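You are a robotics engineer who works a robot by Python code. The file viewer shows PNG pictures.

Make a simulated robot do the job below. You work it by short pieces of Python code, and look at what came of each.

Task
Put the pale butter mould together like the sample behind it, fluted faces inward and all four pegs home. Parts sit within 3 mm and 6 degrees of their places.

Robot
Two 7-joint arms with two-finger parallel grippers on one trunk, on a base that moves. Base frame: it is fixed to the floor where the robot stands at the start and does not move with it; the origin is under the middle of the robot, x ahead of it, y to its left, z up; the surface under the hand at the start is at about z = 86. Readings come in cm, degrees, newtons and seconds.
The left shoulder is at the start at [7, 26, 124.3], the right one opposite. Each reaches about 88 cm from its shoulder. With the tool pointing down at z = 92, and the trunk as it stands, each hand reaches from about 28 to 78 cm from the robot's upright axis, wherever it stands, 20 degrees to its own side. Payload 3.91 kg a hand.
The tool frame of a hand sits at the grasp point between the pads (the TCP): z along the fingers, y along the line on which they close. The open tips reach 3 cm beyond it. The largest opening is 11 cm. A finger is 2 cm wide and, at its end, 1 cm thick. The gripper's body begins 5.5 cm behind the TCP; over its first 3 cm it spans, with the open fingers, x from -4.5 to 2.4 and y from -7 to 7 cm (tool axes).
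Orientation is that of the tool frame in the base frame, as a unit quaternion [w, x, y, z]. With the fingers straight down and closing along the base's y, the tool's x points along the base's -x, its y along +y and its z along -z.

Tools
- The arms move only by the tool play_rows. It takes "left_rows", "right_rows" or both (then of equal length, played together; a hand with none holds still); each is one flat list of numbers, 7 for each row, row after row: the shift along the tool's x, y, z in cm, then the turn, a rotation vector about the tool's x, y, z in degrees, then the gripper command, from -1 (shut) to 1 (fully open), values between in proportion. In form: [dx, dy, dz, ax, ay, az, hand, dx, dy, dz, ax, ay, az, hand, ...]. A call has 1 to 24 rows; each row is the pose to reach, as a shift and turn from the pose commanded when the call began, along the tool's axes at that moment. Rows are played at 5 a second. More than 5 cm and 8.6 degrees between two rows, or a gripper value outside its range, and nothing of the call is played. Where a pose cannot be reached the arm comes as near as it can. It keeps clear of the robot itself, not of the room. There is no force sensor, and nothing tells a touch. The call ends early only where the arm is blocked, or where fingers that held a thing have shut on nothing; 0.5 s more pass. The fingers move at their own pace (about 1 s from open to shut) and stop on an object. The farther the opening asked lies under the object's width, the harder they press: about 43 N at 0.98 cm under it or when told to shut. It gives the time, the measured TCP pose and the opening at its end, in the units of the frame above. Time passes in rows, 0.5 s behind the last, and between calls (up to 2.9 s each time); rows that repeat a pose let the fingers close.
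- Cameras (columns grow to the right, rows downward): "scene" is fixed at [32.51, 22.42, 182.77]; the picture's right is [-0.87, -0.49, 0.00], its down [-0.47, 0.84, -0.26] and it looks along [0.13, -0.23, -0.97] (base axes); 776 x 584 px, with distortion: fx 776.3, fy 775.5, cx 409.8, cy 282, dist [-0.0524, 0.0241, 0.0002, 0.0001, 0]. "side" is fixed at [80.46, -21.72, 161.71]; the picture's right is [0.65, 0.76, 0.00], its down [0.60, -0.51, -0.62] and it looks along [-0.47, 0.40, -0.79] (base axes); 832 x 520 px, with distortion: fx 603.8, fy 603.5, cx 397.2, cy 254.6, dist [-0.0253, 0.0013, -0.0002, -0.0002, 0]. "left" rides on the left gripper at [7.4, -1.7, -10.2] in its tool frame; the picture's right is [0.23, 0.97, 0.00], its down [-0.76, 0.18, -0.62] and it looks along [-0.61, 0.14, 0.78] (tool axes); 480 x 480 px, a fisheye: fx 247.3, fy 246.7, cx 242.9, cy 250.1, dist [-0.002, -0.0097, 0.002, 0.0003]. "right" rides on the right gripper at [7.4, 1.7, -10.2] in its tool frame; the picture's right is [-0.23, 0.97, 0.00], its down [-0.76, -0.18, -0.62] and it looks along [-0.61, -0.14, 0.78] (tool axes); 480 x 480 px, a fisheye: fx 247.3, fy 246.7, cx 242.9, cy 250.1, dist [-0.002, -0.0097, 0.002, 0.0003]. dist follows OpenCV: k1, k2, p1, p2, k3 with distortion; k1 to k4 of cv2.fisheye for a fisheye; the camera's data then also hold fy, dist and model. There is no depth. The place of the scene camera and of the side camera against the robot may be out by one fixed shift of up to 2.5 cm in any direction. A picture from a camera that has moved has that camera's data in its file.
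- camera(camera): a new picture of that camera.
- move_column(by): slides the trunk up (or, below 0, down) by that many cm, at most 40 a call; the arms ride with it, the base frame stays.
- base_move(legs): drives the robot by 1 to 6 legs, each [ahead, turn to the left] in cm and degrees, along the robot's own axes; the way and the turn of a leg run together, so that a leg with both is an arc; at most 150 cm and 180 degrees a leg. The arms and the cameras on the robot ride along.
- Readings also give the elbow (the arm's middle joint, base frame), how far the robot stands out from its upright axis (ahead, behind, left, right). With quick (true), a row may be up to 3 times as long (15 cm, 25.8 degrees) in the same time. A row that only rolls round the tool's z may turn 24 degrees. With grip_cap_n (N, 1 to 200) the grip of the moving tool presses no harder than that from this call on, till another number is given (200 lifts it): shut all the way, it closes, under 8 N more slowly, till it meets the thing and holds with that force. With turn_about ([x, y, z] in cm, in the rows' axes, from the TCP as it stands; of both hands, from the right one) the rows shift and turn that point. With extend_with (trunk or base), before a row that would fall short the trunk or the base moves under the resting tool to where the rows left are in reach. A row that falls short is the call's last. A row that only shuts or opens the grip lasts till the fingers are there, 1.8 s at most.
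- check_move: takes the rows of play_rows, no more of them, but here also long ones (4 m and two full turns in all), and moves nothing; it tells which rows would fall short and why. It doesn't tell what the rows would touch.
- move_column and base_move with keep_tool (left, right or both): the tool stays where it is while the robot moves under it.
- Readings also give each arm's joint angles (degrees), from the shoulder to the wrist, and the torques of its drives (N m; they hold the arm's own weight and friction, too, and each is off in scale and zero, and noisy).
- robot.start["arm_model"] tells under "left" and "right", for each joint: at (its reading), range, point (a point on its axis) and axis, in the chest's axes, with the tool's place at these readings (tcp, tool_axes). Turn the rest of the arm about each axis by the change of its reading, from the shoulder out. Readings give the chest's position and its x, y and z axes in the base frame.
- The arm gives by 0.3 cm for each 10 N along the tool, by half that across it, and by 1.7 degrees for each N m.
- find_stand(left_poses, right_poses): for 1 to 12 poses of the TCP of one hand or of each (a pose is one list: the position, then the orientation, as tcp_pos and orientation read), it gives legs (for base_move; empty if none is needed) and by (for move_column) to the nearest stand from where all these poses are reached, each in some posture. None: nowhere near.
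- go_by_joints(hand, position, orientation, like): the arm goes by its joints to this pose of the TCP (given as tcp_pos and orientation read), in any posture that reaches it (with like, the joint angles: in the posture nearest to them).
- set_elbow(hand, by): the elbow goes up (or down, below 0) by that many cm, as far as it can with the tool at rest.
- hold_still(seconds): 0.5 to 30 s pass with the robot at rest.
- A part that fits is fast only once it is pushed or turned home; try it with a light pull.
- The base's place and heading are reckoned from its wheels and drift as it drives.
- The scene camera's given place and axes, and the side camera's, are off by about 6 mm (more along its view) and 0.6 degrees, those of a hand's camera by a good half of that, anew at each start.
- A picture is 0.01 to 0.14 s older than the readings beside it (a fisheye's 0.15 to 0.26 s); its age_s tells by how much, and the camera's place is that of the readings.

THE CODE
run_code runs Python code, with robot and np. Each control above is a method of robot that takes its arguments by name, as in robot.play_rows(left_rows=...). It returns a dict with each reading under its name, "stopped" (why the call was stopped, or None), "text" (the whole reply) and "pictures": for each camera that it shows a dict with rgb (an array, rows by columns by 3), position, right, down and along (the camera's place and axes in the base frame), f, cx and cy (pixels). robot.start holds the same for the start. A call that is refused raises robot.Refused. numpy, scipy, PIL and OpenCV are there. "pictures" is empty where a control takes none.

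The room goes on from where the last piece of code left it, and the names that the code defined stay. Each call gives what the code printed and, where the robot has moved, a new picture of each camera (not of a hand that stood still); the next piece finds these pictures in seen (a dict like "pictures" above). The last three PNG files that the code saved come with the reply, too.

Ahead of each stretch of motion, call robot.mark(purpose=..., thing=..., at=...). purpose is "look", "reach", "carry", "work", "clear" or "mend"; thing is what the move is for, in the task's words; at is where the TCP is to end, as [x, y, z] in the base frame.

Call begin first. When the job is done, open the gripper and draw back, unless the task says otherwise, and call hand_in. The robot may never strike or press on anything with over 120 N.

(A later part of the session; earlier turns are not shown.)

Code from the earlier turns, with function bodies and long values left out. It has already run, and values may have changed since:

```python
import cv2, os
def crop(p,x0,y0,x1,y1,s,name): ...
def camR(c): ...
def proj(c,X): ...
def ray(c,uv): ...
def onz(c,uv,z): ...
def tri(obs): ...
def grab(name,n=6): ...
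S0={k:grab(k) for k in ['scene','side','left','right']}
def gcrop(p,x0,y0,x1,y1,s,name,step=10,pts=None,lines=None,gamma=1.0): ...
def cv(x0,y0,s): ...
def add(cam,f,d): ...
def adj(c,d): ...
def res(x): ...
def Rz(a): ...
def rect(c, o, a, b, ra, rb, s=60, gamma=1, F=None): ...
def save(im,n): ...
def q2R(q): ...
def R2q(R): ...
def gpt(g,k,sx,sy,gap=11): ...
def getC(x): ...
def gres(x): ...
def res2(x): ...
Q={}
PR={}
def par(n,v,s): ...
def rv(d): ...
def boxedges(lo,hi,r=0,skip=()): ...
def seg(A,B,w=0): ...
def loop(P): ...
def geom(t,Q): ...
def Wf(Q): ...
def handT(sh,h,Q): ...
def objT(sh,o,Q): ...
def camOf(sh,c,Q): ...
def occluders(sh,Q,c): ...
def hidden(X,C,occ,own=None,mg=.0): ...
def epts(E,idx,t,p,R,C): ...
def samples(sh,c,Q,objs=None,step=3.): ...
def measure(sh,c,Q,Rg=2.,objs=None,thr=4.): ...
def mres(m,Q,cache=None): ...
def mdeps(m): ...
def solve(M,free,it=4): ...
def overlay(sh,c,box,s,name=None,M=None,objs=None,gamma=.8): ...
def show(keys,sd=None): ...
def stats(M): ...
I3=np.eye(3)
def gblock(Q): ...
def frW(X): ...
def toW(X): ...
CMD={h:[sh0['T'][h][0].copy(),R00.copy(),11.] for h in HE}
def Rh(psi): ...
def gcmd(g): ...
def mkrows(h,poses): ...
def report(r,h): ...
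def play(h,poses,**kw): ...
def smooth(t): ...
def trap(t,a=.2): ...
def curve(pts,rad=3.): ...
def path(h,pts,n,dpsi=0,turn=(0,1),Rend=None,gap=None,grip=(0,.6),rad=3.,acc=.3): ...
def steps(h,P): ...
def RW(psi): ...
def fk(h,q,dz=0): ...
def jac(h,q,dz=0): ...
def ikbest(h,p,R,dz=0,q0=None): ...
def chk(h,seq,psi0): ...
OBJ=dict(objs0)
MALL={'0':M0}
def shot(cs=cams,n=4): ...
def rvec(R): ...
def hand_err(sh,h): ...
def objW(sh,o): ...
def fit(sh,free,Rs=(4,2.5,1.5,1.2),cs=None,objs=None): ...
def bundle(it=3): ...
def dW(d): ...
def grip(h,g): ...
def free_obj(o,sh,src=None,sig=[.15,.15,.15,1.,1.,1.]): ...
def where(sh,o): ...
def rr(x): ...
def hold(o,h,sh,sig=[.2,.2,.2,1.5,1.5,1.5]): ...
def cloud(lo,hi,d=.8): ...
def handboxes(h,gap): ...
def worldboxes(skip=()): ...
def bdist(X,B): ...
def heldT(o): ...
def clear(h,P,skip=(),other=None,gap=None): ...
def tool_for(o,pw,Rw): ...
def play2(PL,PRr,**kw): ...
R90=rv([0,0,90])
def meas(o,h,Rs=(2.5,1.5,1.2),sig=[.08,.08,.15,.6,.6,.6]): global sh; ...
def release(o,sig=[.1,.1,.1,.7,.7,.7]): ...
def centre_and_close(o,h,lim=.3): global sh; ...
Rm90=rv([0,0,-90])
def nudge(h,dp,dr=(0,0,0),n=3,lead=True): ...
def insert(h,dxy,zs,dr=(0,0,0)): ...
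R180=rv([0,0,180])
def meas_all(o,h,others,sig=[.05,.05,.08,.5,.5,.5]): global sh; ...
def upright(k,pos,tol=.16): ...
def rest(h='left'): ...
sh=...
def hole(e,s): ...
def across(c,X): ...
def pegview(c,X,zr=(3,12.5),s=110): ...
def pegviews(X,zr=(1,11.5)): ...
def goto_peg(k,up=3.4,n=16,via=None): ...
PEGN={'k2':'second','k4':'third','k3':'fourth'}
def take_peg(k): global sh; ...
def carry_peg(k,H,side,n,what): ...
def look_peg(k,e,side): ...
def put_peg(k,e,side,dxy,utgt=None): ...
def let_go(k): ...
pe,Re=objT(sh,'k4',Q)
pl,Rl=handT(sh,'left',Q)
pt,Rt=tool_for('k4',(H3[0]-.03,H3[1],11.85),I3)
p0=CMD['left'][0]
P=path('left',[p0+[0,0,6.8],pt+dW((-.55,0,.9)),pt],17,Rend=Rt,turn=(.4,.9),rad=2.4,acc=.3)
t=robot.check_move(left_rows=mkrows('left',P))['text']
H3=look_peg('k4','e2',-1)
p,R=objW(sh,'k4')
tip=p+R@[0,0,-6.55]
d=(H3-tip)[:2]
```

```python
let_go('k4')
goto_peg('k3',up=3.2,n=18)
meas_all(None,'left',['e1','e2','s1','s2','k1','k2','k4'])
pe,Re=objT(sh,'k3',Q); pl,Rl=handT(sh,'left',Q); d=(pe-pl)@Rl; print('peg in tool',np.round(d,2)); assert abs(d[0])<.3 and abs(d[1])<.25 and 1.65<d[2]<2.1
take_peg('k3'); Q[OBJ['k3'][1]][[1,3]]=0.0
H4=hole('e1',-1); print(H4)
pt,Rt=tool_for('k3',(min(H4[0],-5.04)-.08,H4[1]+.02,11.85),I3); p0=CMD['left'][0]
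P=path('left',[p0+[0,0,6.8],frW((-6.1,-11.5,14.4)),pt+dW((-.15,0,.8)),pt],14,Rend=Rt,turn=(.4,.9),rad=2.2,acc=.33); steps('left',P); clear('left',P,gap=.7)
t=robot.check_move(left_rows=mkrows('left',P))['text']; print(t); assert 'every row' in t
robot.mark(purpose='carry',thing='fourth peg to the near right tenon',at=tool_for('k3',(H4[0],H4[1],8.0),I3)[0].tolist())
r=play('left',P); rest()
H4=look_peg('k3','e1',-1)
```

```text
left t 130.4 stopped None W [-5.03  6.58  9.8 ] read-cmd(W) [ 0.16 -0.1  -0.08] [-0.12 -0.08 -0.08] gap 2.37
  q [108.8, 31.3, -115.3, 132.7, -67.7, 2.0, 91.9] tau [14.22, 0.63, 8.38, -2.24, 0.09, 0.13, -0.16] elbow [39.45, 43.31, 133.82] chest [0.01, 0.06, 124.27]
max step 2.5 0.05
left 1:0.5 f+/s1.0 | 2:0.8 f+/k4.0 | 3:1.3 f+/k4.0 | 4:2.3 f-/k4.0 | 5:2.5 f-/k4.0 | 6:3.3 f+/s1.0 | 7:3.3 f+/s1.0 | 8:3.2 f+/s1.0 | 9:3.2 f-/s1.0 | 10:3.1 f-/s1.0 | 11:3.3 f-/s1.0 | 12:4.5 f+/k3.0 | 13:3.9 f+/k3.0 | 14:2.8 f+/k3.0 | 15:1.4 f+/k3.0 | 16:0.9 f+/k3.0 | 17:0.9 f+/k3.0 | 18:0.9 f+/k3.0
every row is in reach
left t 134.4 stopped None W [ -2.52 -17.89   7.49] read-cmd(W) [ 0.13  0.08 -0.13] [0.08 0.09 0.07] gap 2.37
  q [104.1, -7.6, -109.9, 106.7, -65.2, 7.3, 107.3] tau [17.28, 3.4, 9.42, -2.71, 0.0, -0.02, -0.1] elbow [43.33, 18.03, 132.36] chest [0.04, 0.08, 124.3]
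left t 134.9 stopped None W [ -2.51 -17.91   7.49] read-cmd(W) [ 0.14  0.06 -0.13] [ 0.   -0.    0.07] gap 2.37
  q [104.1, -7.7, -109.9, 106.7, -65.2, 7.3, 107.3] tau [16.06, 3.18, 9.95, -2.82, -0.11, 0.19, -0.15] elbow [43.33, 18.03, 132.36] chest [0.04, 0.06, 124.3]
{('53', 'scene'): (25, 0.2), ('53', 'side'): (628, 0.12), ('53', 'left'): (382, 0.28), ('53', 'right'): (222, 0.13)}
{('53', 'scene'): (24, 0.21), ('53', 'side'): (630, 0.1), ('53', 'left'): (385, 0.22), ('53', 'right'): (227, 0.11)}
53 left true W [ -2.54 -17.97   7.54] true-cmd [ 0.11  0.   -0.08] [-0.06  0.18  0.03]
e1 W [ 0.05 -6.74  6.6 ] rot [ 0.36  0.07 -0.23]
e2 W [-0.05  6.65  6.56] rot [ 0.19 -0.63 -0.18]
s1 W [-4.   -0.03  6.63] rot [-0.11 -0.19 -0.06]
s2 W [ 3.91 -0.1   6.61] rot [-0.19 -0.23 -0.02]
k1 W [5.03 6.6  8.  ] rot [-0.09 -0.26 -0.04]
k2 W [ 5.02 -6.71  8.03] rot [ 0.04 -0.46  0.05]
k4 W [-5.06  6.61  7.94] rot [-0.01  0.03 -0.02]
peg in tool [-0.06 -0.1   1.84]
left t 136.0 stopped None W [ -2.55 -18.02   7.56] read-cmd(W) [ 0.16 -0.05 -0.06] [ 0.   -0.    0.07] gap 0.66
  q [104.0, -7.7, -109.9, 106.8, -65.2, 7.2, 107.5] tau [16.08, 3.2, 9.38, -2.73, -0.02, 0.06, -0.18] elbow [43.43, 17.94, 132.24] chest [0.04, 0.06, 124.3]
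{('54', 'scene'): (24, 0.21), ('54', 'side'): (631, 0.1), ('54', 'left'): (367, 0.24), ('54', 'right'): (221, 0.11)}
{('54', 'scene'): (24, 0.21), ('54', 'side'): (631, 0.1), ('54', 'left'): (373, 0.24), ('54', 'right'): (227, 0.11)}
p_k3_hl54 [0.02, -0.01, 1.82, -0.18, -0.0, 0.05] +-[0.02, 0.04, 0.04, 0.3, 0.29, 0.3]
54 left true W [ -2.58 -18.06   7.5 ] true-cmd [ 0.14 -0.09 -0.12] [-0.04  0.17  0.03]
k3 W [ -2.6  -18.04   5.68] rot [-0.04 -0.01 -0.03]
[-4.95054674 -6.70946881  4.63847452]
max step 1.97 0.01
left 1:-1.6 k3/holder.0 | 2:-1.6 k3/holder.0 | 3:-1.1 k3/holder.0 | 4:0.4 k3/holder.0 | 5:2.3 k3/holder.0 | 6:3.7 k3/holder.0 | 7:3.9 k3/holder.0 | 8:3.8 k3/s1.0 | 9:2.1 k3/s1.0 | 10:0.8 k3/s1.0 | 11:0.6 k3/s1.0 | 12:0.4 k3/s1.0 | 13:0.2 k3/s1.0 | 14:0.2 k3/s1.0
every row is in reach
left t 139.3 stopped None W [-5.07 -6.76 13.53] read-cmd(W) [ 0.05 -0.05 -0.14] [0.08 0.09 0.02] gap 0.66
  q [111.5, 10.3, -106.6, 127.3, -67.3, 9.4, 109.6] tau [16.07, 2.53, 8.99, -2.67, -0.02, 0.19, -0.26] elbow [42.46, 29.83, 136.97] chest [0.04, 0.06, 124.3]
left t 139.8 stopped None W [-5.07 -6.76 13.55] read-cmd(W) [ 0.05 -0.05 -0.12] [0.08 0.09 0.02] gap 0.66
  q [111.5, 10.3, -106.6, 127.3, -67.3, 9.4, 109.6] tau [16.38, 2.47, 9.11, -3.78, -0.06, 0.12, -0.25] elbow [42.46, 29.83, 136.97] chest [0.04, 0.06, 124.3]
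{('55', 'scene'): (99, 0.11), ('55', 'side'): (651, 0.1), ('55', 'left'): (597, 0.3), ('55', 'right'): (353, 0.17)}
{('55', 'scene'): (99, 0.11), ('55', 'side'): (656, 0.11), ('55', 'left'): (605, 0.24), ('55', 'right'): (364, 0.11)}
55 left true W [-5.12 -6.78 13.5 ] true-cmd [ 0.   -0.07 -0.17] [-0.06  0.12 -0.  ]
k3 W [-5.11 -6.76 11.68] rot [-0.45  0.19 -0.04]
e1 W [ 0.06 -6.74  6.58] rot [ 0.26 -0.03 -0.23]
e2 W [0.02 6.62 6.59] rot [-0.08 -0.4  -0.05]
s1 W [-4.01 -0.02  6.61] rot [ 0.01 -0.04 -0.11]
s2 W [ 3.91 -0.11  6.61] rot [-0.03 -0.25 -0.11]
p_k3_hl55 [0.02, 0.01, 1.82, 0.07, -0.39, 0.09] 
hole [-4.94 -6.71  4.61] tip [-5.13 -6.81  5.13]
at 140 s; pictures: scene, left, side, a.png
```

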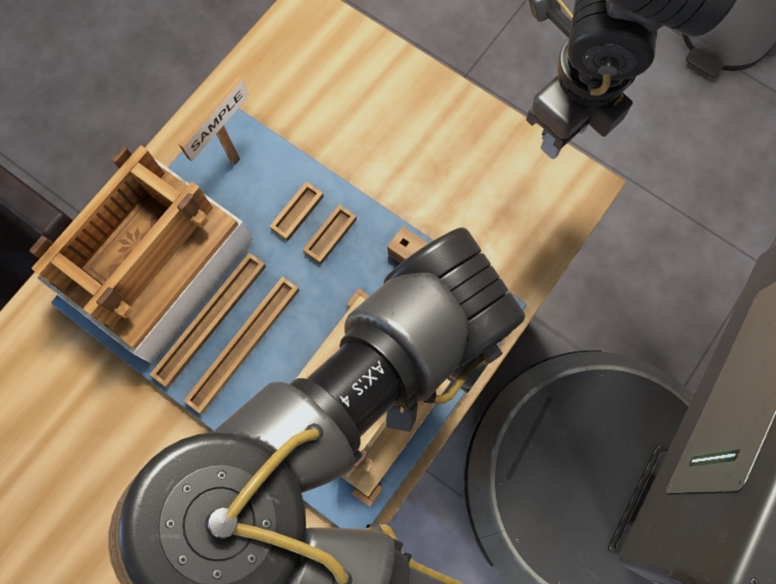

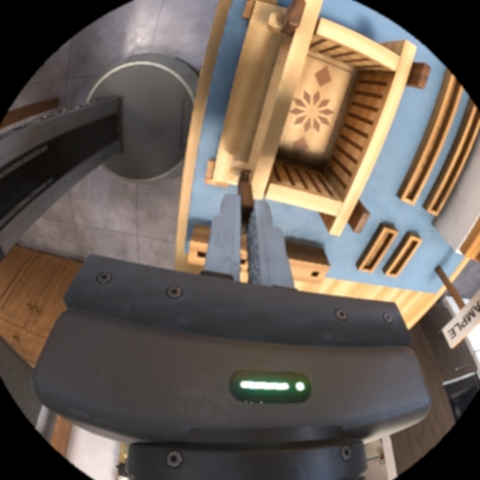

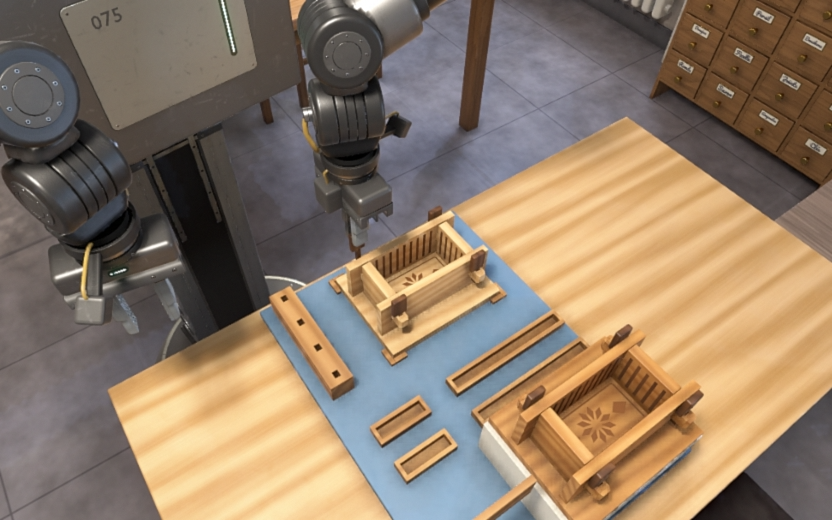

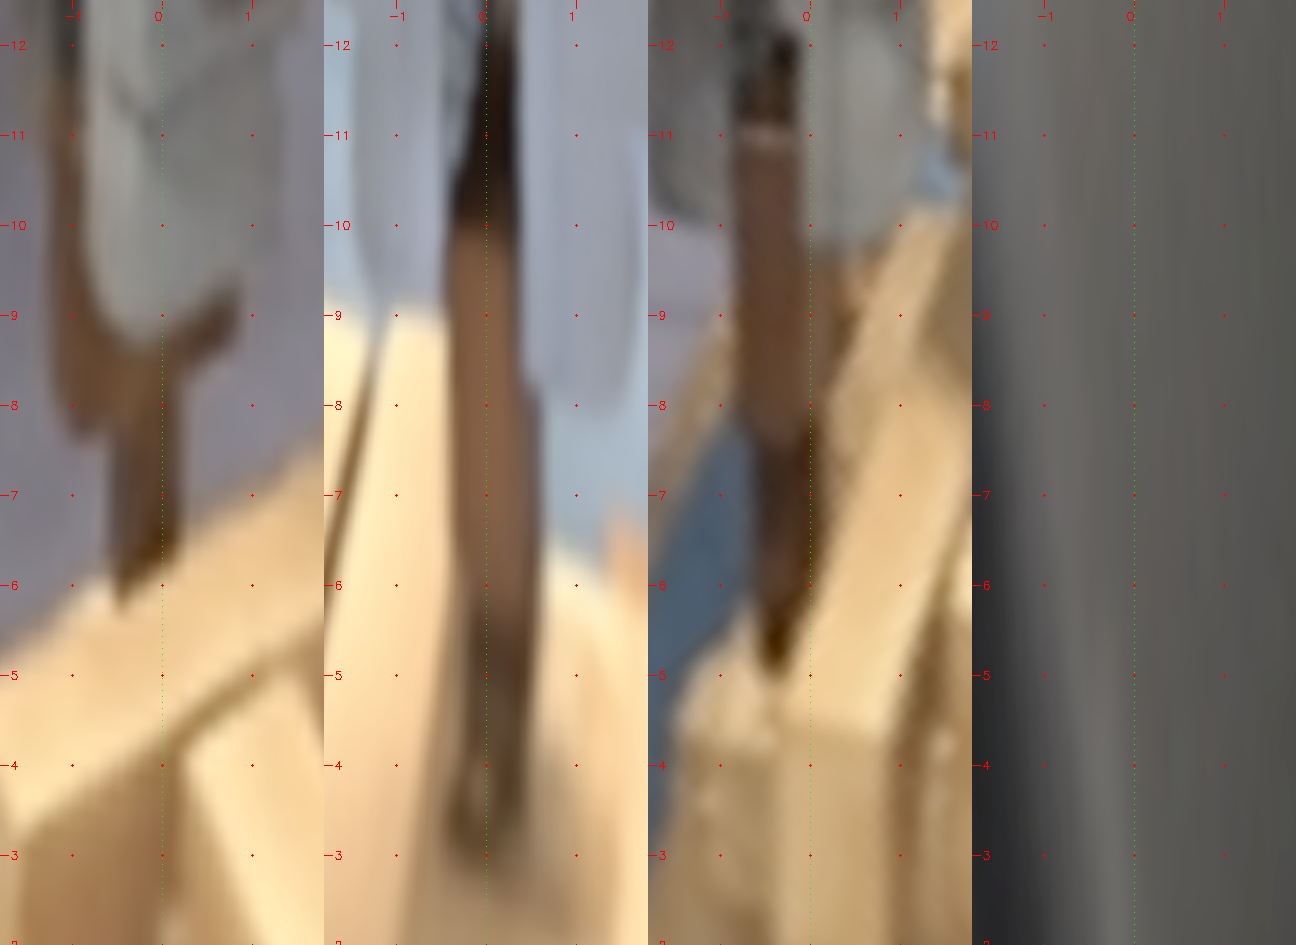

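```python
r=play('left',insert('left',(.12,.08),(-.1,-.28))); rest()
H4=look_peg('k3','e1',-1)
p,R=objW(sh,'k3'); tip=p+R@[0,0,-6.55]; d=(H4-tip)[:2]+[-.03,0]; print(d)
if np.abs(d).max()<.09: put_peg('k3','e1',-1,d*.7)
```

```text
left t 140.5 stopped None W [-4.97 -6.68 13.34] read-cmd(W) [ 0.03 -0.06 -0.05] [0.08 0.09 0.02] gap 0.66
  q [111.1, 10.4, -106.9, 126.9, -67.3, 9.1, 109.0] tau [15.72, 1.98, 9.03, -2.86, -0.08, -0.02, -0.12] elbow [42.49, 29.88, 137.21] chest [0.05, 0.08, 124.3]
left t 141.0 stopped None W [-4.99 -6.71 13.32] read-cmd(W) [ 0.01 -0.08 -0.07] [0.08 0.09 0.02] gap 0.66
  q [111.1, 10.4, -106.9, 126.9, -67.3, 9.1, 109.0] tau [16.12, 1.8, 9.44, -2.71, -0.04, -0.03, -0.17] elbow [42.39, 30.01, 137.23] chest [0.04, 0.07, 124.3]
{('56', 'scene'): (96, 0.09), ('56', 'side'): (651, 0.13), ('56', 'left'): (583, 0.27), ('56', 'right'): (357, 0.13)}
{('56', 'scene'): (96, 0.09), ('56', 'side'): (654, 0.1), ('56', 'left'): (615, 0.26), ('56', 'right'): (367, 0.11)}
56 left true W [-4.89 -6.67 13.2 ] true-cmd [ 0.11 -0.04 -0.19] [-0.06  0.1   0.  ]
k3 W [-4.88 -6.64 11.38] rot [-0.52  0.23 -0.06]
e1 W [ 0.07 -6.74  6.58] rot [ 0.09 -0.04 -0.21]
e2 W [0.03 6.62 6.6 ] rot [-0.04 -0.27  0.04]
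s1 W [-3.9  -0.02  6.62] rot [ 0.04  0.91 -0.09]
s2 W [ 3.91 -0.11  6.61] rot [-0.01 -0.26 -0.11]
p_k3_hl56 [0.03, 0.01, 1.82, 0.13, -0.46, 0.12] 
hole [-4.92 -6.71  4.6 ] tip [-4.91 -6.7   4.83]
[-0.04605246 -0.01463861]
left t 142.6 stopped None W [-4.98 -6.57 12.15] read-cmd(W) [ 0.05  0.07 -0.06] [0.08 0.09 0.02] gap 0.66
  q [109.7, 10.2, -107.7, 126.7, -67.3, 7.4, 108.8] tau [16.61, 2.23, 8.84, -2.93, -0.1, 0.05, -0.18] elbow [42.83, 29.74, 136.12] chest [0.04, 0.07, 124.3]
left t 143.1 stopped None W [-4.98 -6.57 12.15] read-cmd(W) [ 0.05  0.07 -0.06] [0.08 0.09 0.02] gap 0.66
  q [109.7, 10.2, -107.7, 126.7, -67.3, 7.4, 108.8] tau [16.46, 2.36, 9.18, -2.76, -0.13, 0.08, -0.2] elbow [42.73, 29.89, 136.25] chest [0.04, 0.06, 124.3]
{('57', 'scene'): (105, 0.1), ('57', 'side'): (645, 0.11), ('57', 'left'): (625, 0.21), ('57', 'right'): (354, 0.11)}
{('57', 'scene'): (105, 0.1), ('57', 'side'): (647, 0.1), ('57', 'left'): (634, 0.19), ('57', 'right'): (359, 0.12)}
57 left true W [-4.91 -6.62 12.11] true-cmd [ 0.12  0.02 -0.1 ] [-0.08  0.14 -0.01]
k3 W [-4.89 -6.59 10.31] rot [-0.54  0.26 -0.09]
e1 W [ 0.07 -6.73  6.58] rot [ 0.2   0.02 -0.29]
e2 W [0.04 6.62 6.6 ] rot [-0.11 -0.17 -0.  ]
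s1 W [-3.91 -0.03  6.62] rot [ 0.08  0.85 -0.07]
s2 W [ 3.91 -0.11  6.62] rot [ 0.01 -0.22 -0.12]
p_k3_hl57 [0.03, 0.03, 1.8, 0.12, -0.47, 0.14] 
hole [-4.93 -6.7   4.61] tip [-4.92 -6.65  3.76]
left t 144.7 stopped None W [-4.91 -6.91  9.88] read-cmd(W) [ 0.15 -0.19  0.16] [ 0.17 -0.15 -0.14] gap 0.66
  q [106.7, 9.1, -109.3, 125.8, -67.2, 4.0, 108.5] tau [14.84, 3.02, 7.6, -2.25, 0.1, -0.02, -0.18] elbow [43.65, 29.28, 134.16] chest [-0.02, 0.07, 124.31]
left t 145.2 stopped None W [-4.89 -6.9   9.89] read-cmd(W) [ 0.17 -0.18  0.17] [ 0.09 -0.08 -0.14] gap 0.66
  q [106.7, 9.2, -109.3, 125.8, -67.2, 4.0, 108.4] tau [14.76, 1.63, 7.81, -2.38, 0.14, 0.01, -0.12] elbow [43.6, 29.26, 134.29] chest [-0.02, 0.06, 124.3]
{('58', 'scene'): (110, 0.13), ('58', 'side'): (644, 0.12), ('58', 'left'): (599, 0.4), ('58', 'right'): (339, 0.14)}
{('58', 'scene'): (109, 0.12), ('58', 'side'): (642, 0.11), ('58', 'left'): (621, 0.18), ('58', 'right'): (342, 0.14)}
58 left true W [-4.97 -6.8   9.86] true-cmd [ 0.09 -0.09  0.13] [-0.01  0.09  0.01]
k3 W [-4.98 -6.78  8.05] rot [-0.33  0.25 -0.08]
e1 W [ 0.02 -6.79  6.61] rot [ 0.38 -0.32  0.31]
e2 W [0.07 6.62 6.6 ] rot [-0.02  0.27  0.12]
s1 W [-3.95 -0.03  6.62] rot [0.09 0.16 0.21]
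s2 W [ 3.91 -0.09  6.63] rot [-0.06 -0.28 -0.12]
p_k3_hl58 [0.03, -0.01, 1.81, 0.16, -0.32, 0.15] 
hole [-4.97 -6.8   4.61] tip [-5.   -6.81  1.5 ]
head top over tenon 3.438112900310558
at 145 s; pictures: scene, left, side, a.png
```

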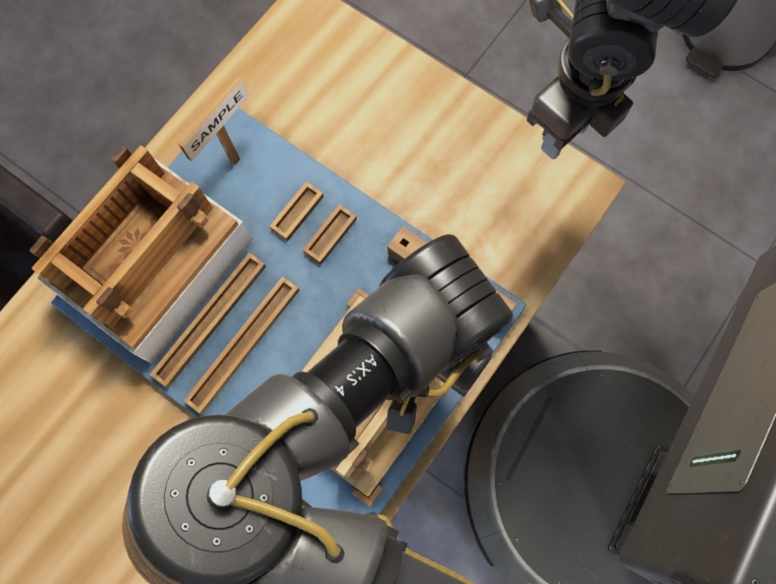

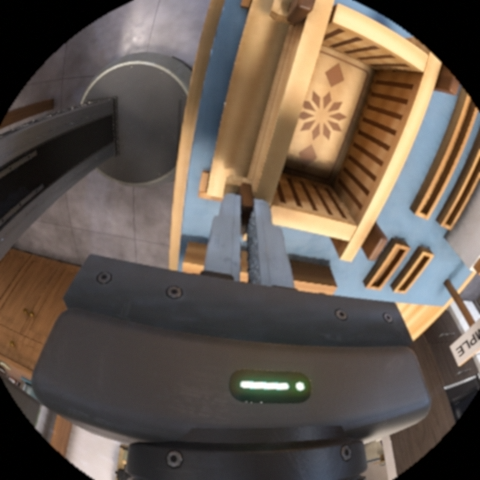

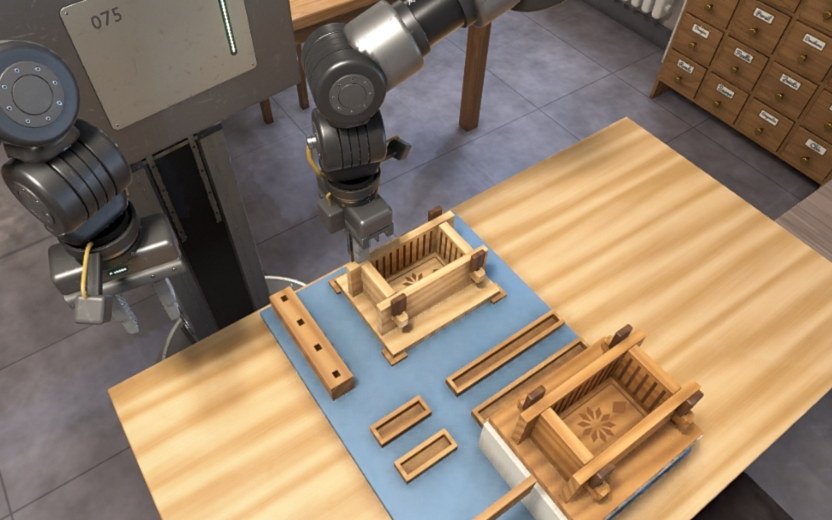

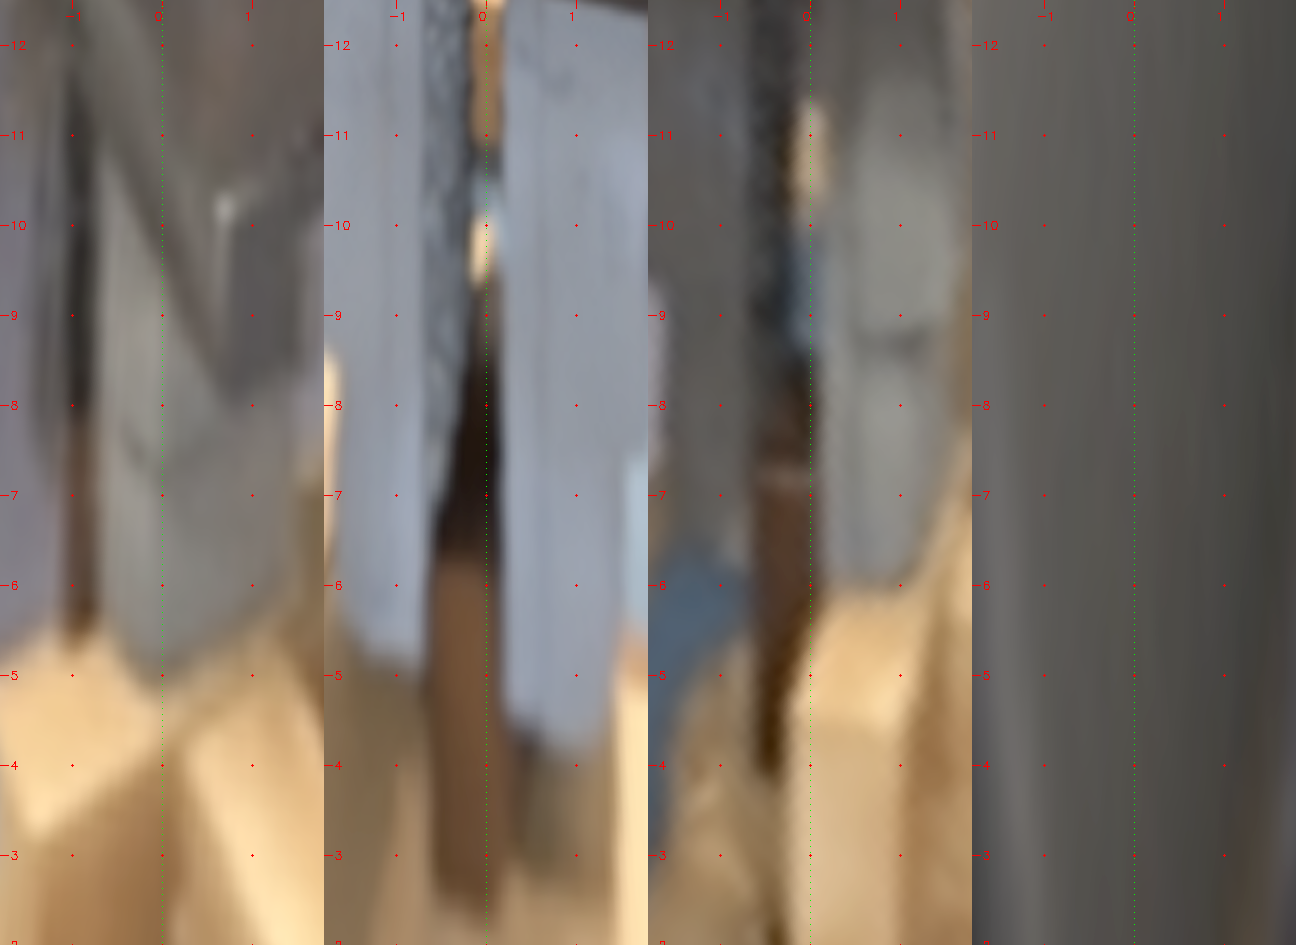

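```python
endp=frW((1,21,22))
let_go('k3')
robot.mark(purpose='clear',thing='assembled butter mould',at=endp.tolist())
P=path('left',[CMD['left'][0]+[0,0,6],endp],15,gap=11,grip=(.35,.8),rad=3); steps('left',P); clear('left',P)
t=robot.check_move(left_rows=mkrows('left',P))['text']; print(t); assert 'every row' in t
r=play('left',P); rest()
parts=['e1','e2','s1','s2','k1','k2','k3','k4']
sh=shot(); hp=list(sh['hp'].values()); fit(sh,hp)
ns=[free_obj(k,sh,sig=[.3,.3,.3,2,2,3]) for k in parts]
sd=fit(sh,hp+ns+['p_plate2'],(2,1.5,1.2)); show(ns+['p_plate2'],sd)
gcrop(sh['pics']['side'],320,190,720,520,3,'a.png',step=0)
overlay(sh,'scene',(250,280,480,510),5,'b.png',MALL[sh['name']])
gcrop(sh['pics']['right'],0,140,150,310,6,'c.png',step=0)
for c,bx in (('side',(505,320,710,510)),('scene',(25,140,215,330))):
    a=S0[c]['rgb'].astype(np.float32).mean(2)[bx[1]:bx[3],bx[0]:bx[2]]; b=sh['pics'][c]['rgb'].astype(np.float32).mean(2)[bx[1]:bx[3],bx[0]:bx[2]]
    print('sample shift px',c,np.round(cv2.phaseCorrelate(a,b)[0],2))
```

```text
left t 145.9 stopped None W [-4.92 -6.91  9.71] read-cmd(W) [ 0.14 -0.19 -0.16] [ 0.09 -0.08 -0.14] gap 2.38
  q [106.7, 9.2, -109.3, 125.8, -67.2, 4.0, 108.5] tau [16.76, 2.31, 9.61, -2.37, 0.01, 0.12, -0.09] elbow [43.6, 29.26, 134.29] chest [0.06, 0.06, 124.29]
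max step 3.25 0.0
left 1:0.6 f+/s1.0 | 2:0.9 f+/k3.0 | 3:2.3 f+/k3.0 | 4:4.5 f-/k3.0 | 5:5.9 f-/k3.0 | 6:7.8 f-/s1.0 | 7:7.3 f-/k4.0 | 8:7.8 f-/k4.0 | 9:8.6 f-/k4.0 | 10:10.0 f+/k1.0 | 11:12.0 f+/k1.0 | 12:13.9 f+/k1.0 | 13:15.3 f-/s1.0 | 14:16.2 f-/s1.0 | 15:16.4 f-/s1.0
every row is in reach
left t 149.3 stopped None W [ 0.98 21.12 22.04] read-cmd(W) [-0.02  0.12  0.04] [-0.16 -0.01 -0.3 ] gap 11.02
  q [129.8, 45.5, -124.5, 113.5, -75.3, 22.8, 56.4] tau [14.41, -3.53, 9.52, -4.09, -0.12, 0.13, -0.21] elbow [29.96, 51.17, 141.07] chest [0.04, 0.1, 124.31]
left t 149.8 stopped None W [ 0.99 21.08 22.02] read-cmd(W) [-0.01  0.08  0.02] [-0.08 -0.09 -0.3 ] gap 11.02
  q [129.8, 45.4, -124.4, 113.6, -75.3, 22.8, 56.4] tau [13.59, -4.41, 9.6, -3.94, -0.03, 0.08, -0.12] elbow [29.96, 51.17, 141.07] chest [0.04, 0.09, 124.31]
{('59', 'scene'): (631, 0.18), ('59', 'side'): (657, 0.1), ('59', 'left'): (166, 0.24), ('59', 'right'): (357, 0.12)}
{('59', 'scene'): (639, 0.13), ('59', 'side'): (658, 0.11), ('59', 'left'): (168, 0.22), ('59', 'right'): (357, 0.11)}
p_e1_w59 [0.06, -6.75, 6.57, 0.07, -0.09, 0.1] +-[0.04, 0.01, 0.02, 0.44, 0.46, 0.17]
p_e2_w59 [0.03, 6.65, 6.55, -0.39, -0.16, -0.04] +-[0.03, 0.01, 0.02, 0.37, 0.37, 0.22]
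p_s1_w59 [-3.98, -0.01, 6.59, -0.04, -0.01, 0.22] +-[0.01, 0.01, 0.02, 0.15, 0.1, 0.06]
p_s2_w59 [3.92, -0.09, 6.6, -0.09, -0.17, -0.05] +-[0.01, 0.01, 0.01, 0.14, 0.09, 0.05]
p_k1_w59 [5.05, 6.58, 8.05, -0.46, -0.24, -0.79] +-[0.01, 0.04, 0.03, 1.17, 0.96, 1.27]
p_k2_w59 [5.02, -6.8, 8.08, 1.33, -0.48, -0.38] +-[0.01, 0.04, 0.03, 1.23, 0.54, 1.27]
p_k3_w59 [-4.88, -6.87, 8.03, 0.34, 1.66, -0.57] +-[0.01, 0.03, 0.04, 1.3, 0.77, 1.6]
p_k4_w59 [-4.95, 6.68, 8.08, -1.26, 3.8, -0.83] +-[0.01, 0.04, 0.05, 1.51, 0.47, 1.12]
p_plate2 [0.0, -0.01, 0.0, 0.0, 0.0, 0.01] +-[0.0, 0.0, 0.0, 0.0, 0.0, 0.04]
sample shift px side [0.04 0.04]
sample shift px scene [-0.15  0.05]
at 150 s; pictures: scene, left, side, a.png, b.png, c.png
```

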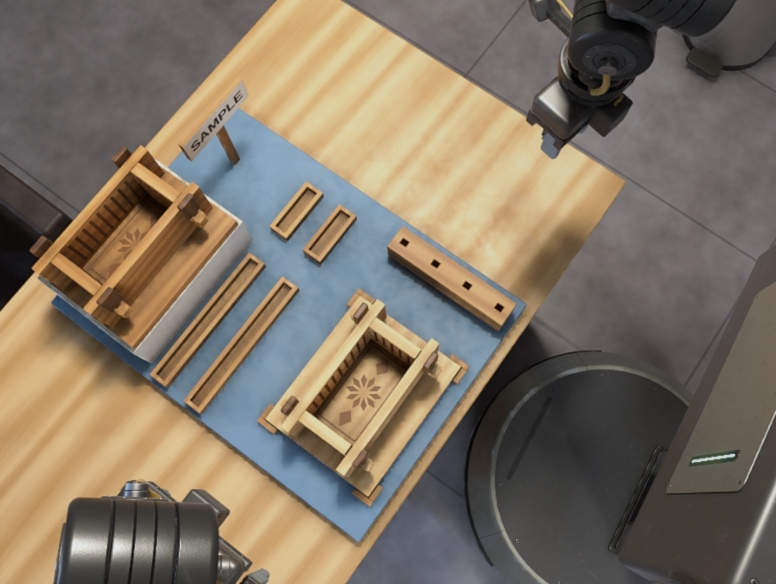

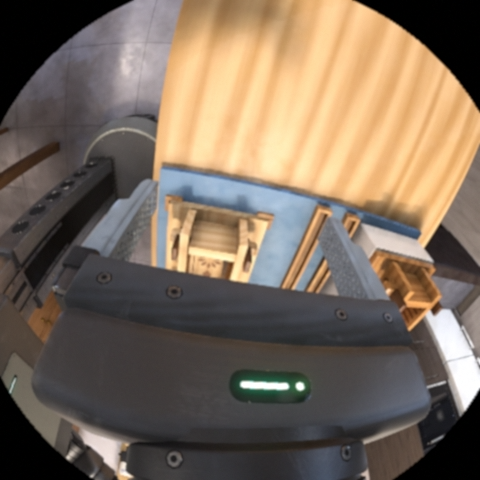

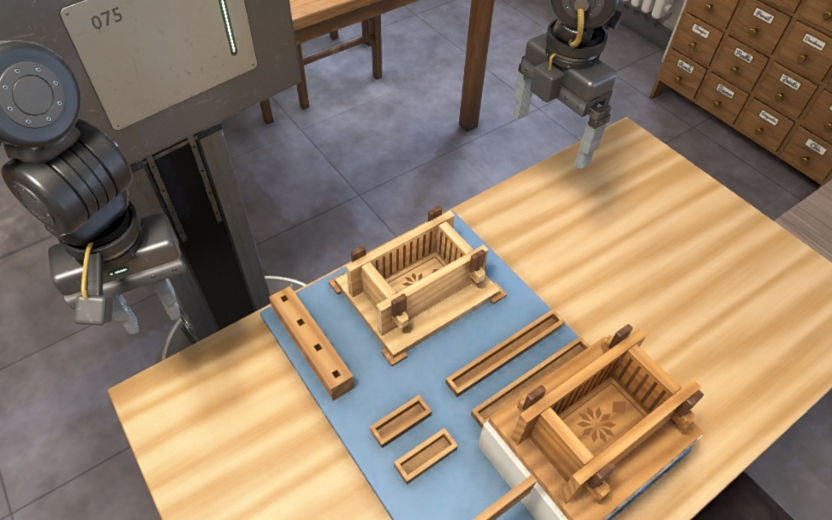

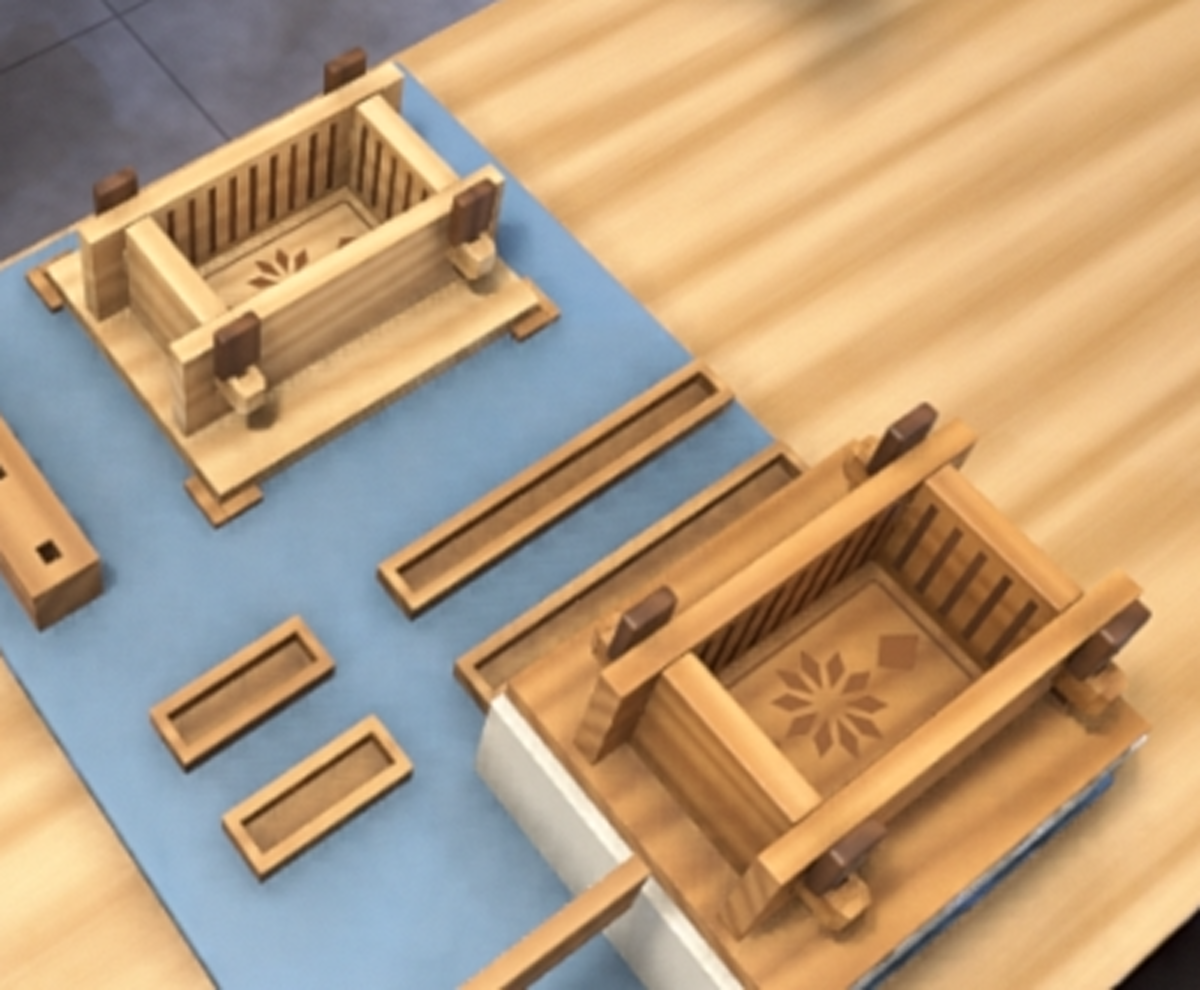

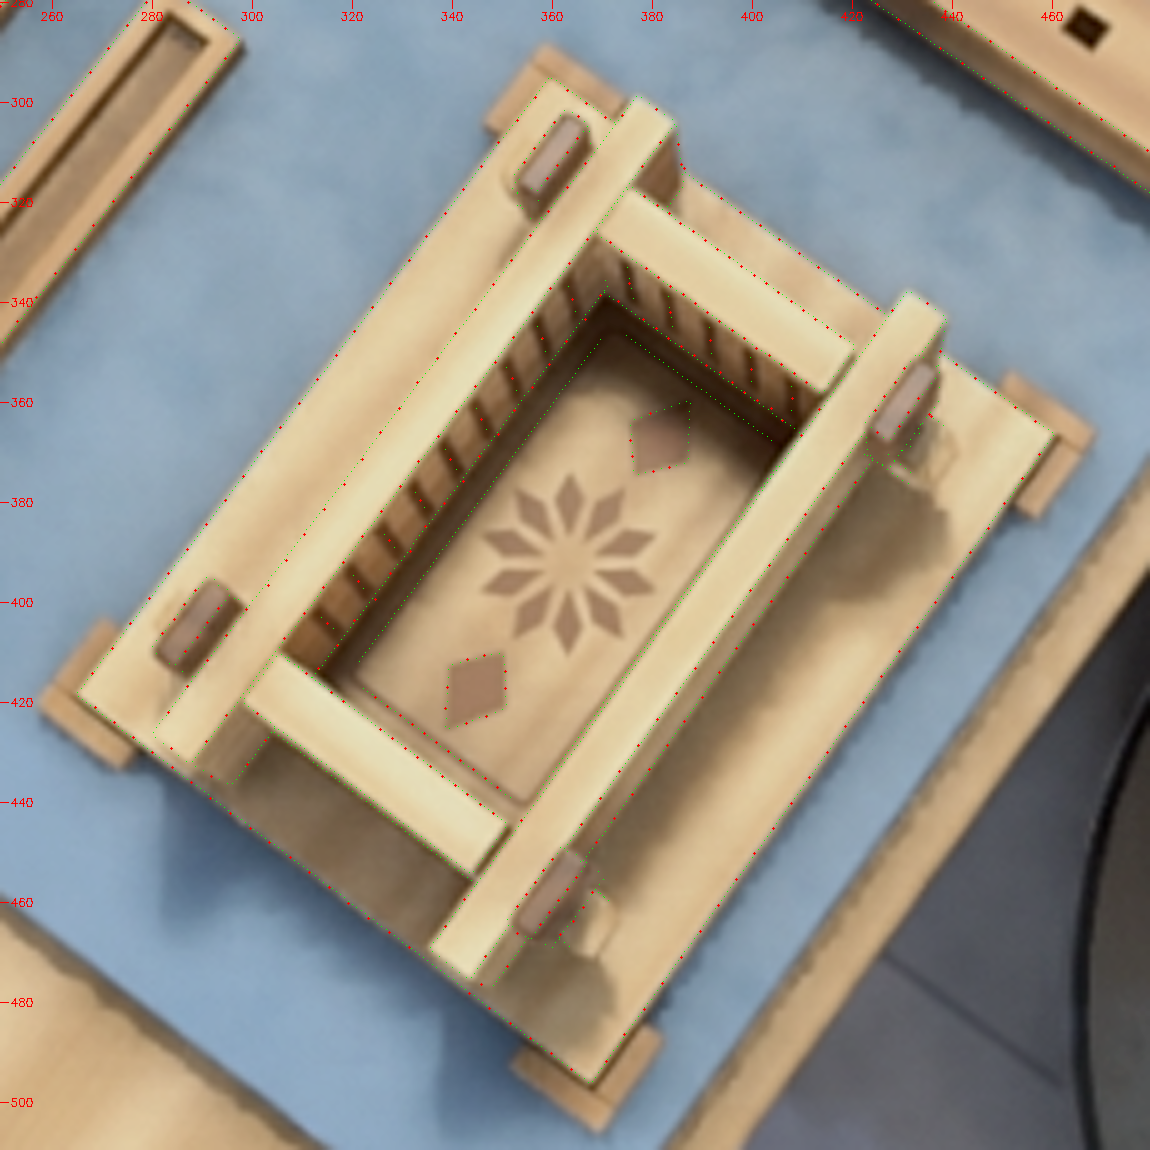

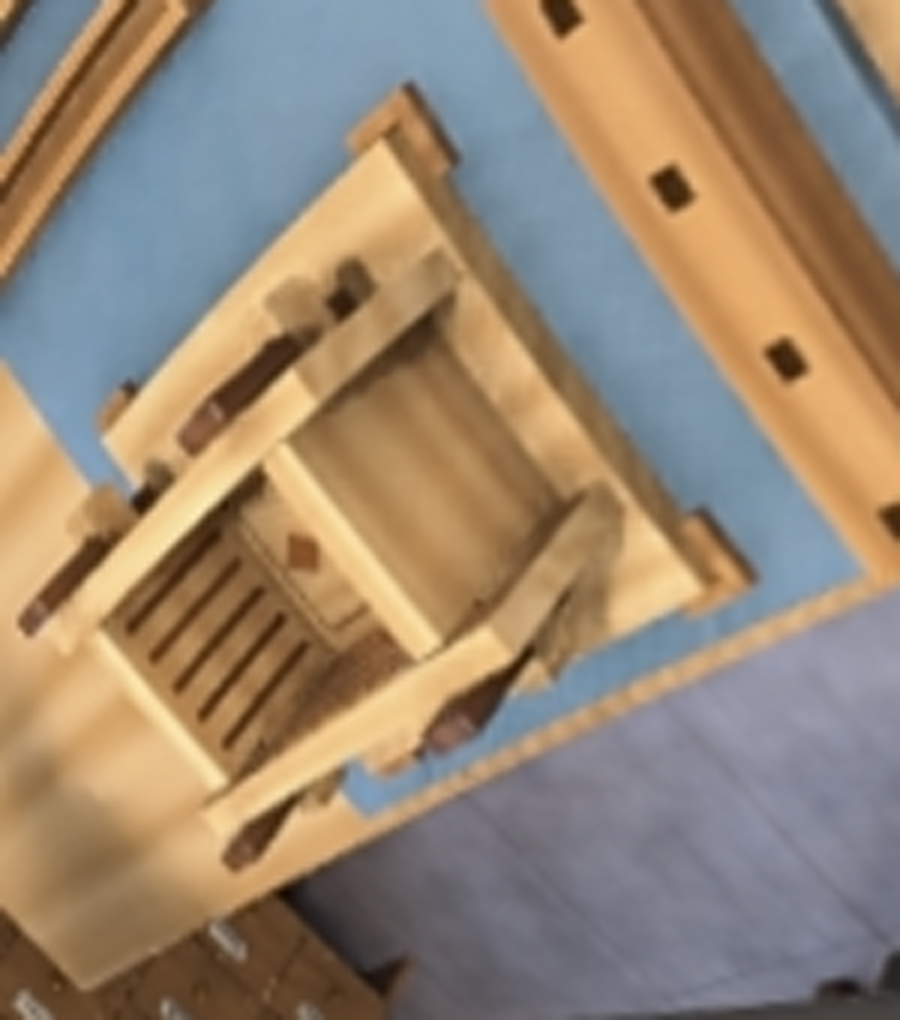

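```python
so={}
for o,t,p,R in [('S1','side',(27.87,2.49,13.72),R180),('S2','side',(35.68,2.49,13.72),I3),('E1','end',(31.78,-4.21,13.7),Rm90),('E2','end',(31.78,9.19,13.7),R90),('K1','peg',(36.78,9.19,15.15),I3),('K2','peg',(36.78,-4.21,15.15),I3),('K3','peg',(26.8,-4.21,15.15),I3),('K4','peg',(26.8,9.19,15.15),I3)]:
    par('p_'+o,[*p,0,0,0],[.3,.3,.3,1e-3,1e-3,.3]); so[o]=(t,'p_'+o,'W',np.round(R))
shS=dict(sh,name='S',objs=so); _occ=occluders
occluders=lambda sh,Q,c:[k for k in _occ(sh,Q,c) if k[4]!='x']
fit(shS,['p_'+o for o in so],(2,1.5,1.2),cs=['scene','side']); occluders=_occ
c0=(Q['p_S1'][:3]+Q['p_S2'][:3])/2-[0,0,6.595]
for o in so:
    a=Q['p_'+o][:3]-c0; b=objW(sh,o.lower())[0]; print(o,'sample',np.round(a,2),'mine',np.round(b,2),'off mm',round(10*np.linalg.norm(a-b),1))
robot.mark(purpose='clear',thing='assembled butter mould',at=CMD['right'][0].tolist())
r=play('right',grip('right',11))
```

```text
{('S', 'scene'): (283, 0.1), ('S', 'side'): (329, 0.16)}
S1 sample [-3.9   0.01  6.59] mine [-3.98 -0.01  6.59] off mm 0.8
S2 sample [ 3.9  -0.01  6.6 ] mine [ 3.92 -0.09  6.6 ] off mm 0.8
E1 sample [ 0.02 -6.71  6.56] mine [ 0.06 -6.75  6.57] off mm 0.5
E2 sample [-0.01  6.69  6.53] mine [0.03 6.65 6.55] off mm 0.6
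K1 sample [5.   6.78 7.94] mine [5.05 6.58 8.05] off mm 2.3
K2 sample [ 4.95 -6.76  7.99] mine [ 5.02 -6.8   8.08] off mm 1.3
K3 sample [-4.99 -6.77  8.08] mine [-4.88 -6.87  8.03] off mm 1.6
K4 sample [-5.    6.69  8.07] mine [-4.95  6.68  8.08] off mm 0.5
right t 150.7 stopped None W [ -3.14 -34.07  19.95] read-cmd(W) [-0.14 -0.07 -0.05] [ 0.06 -0.21  0.03] gap 11.01
  q [122.3, 30.3, -106.1, 139.1, -69.6, 18.1, 34.6] tau [20.79, -4.04, 4.26, -5.37, -0.17, -0.02, -0.03] elbow [36.64, -42.53, 141.92] chest [0.04, 0.08, 124.31]
at 151 s; pictures: scene, right, side
```

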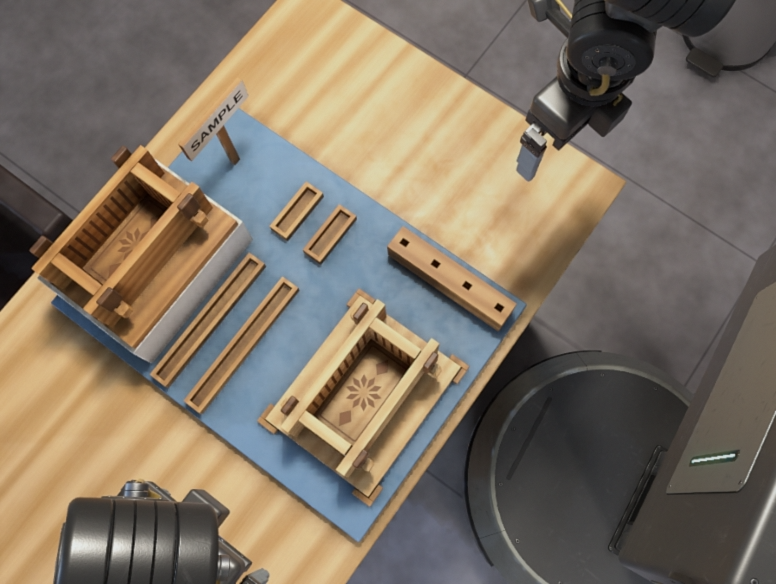

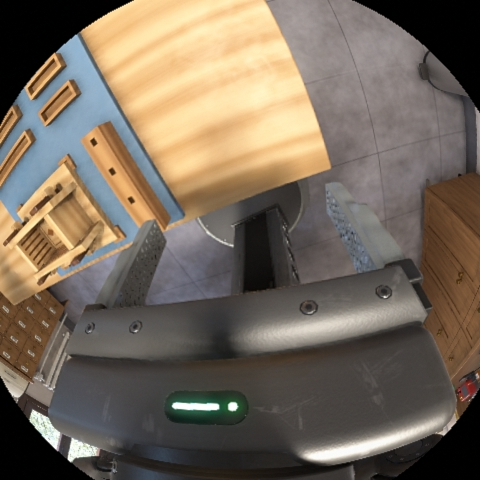

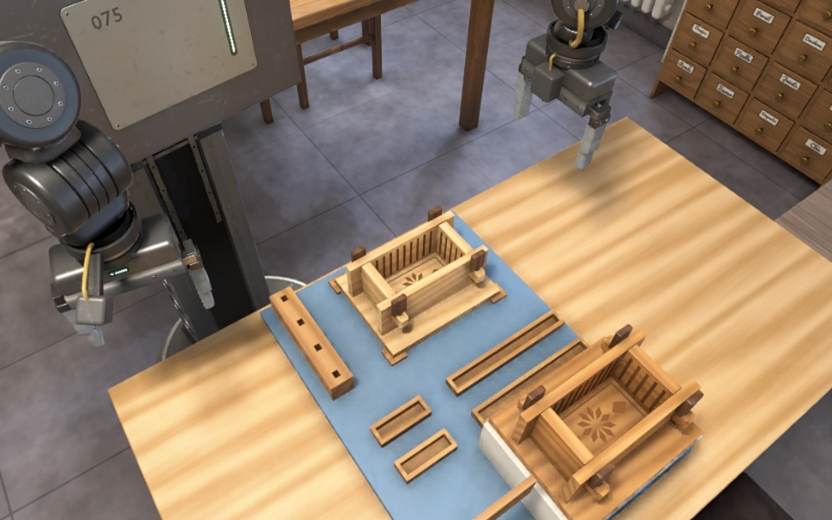

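Request:
hand_in()

```text
Handed in.
```

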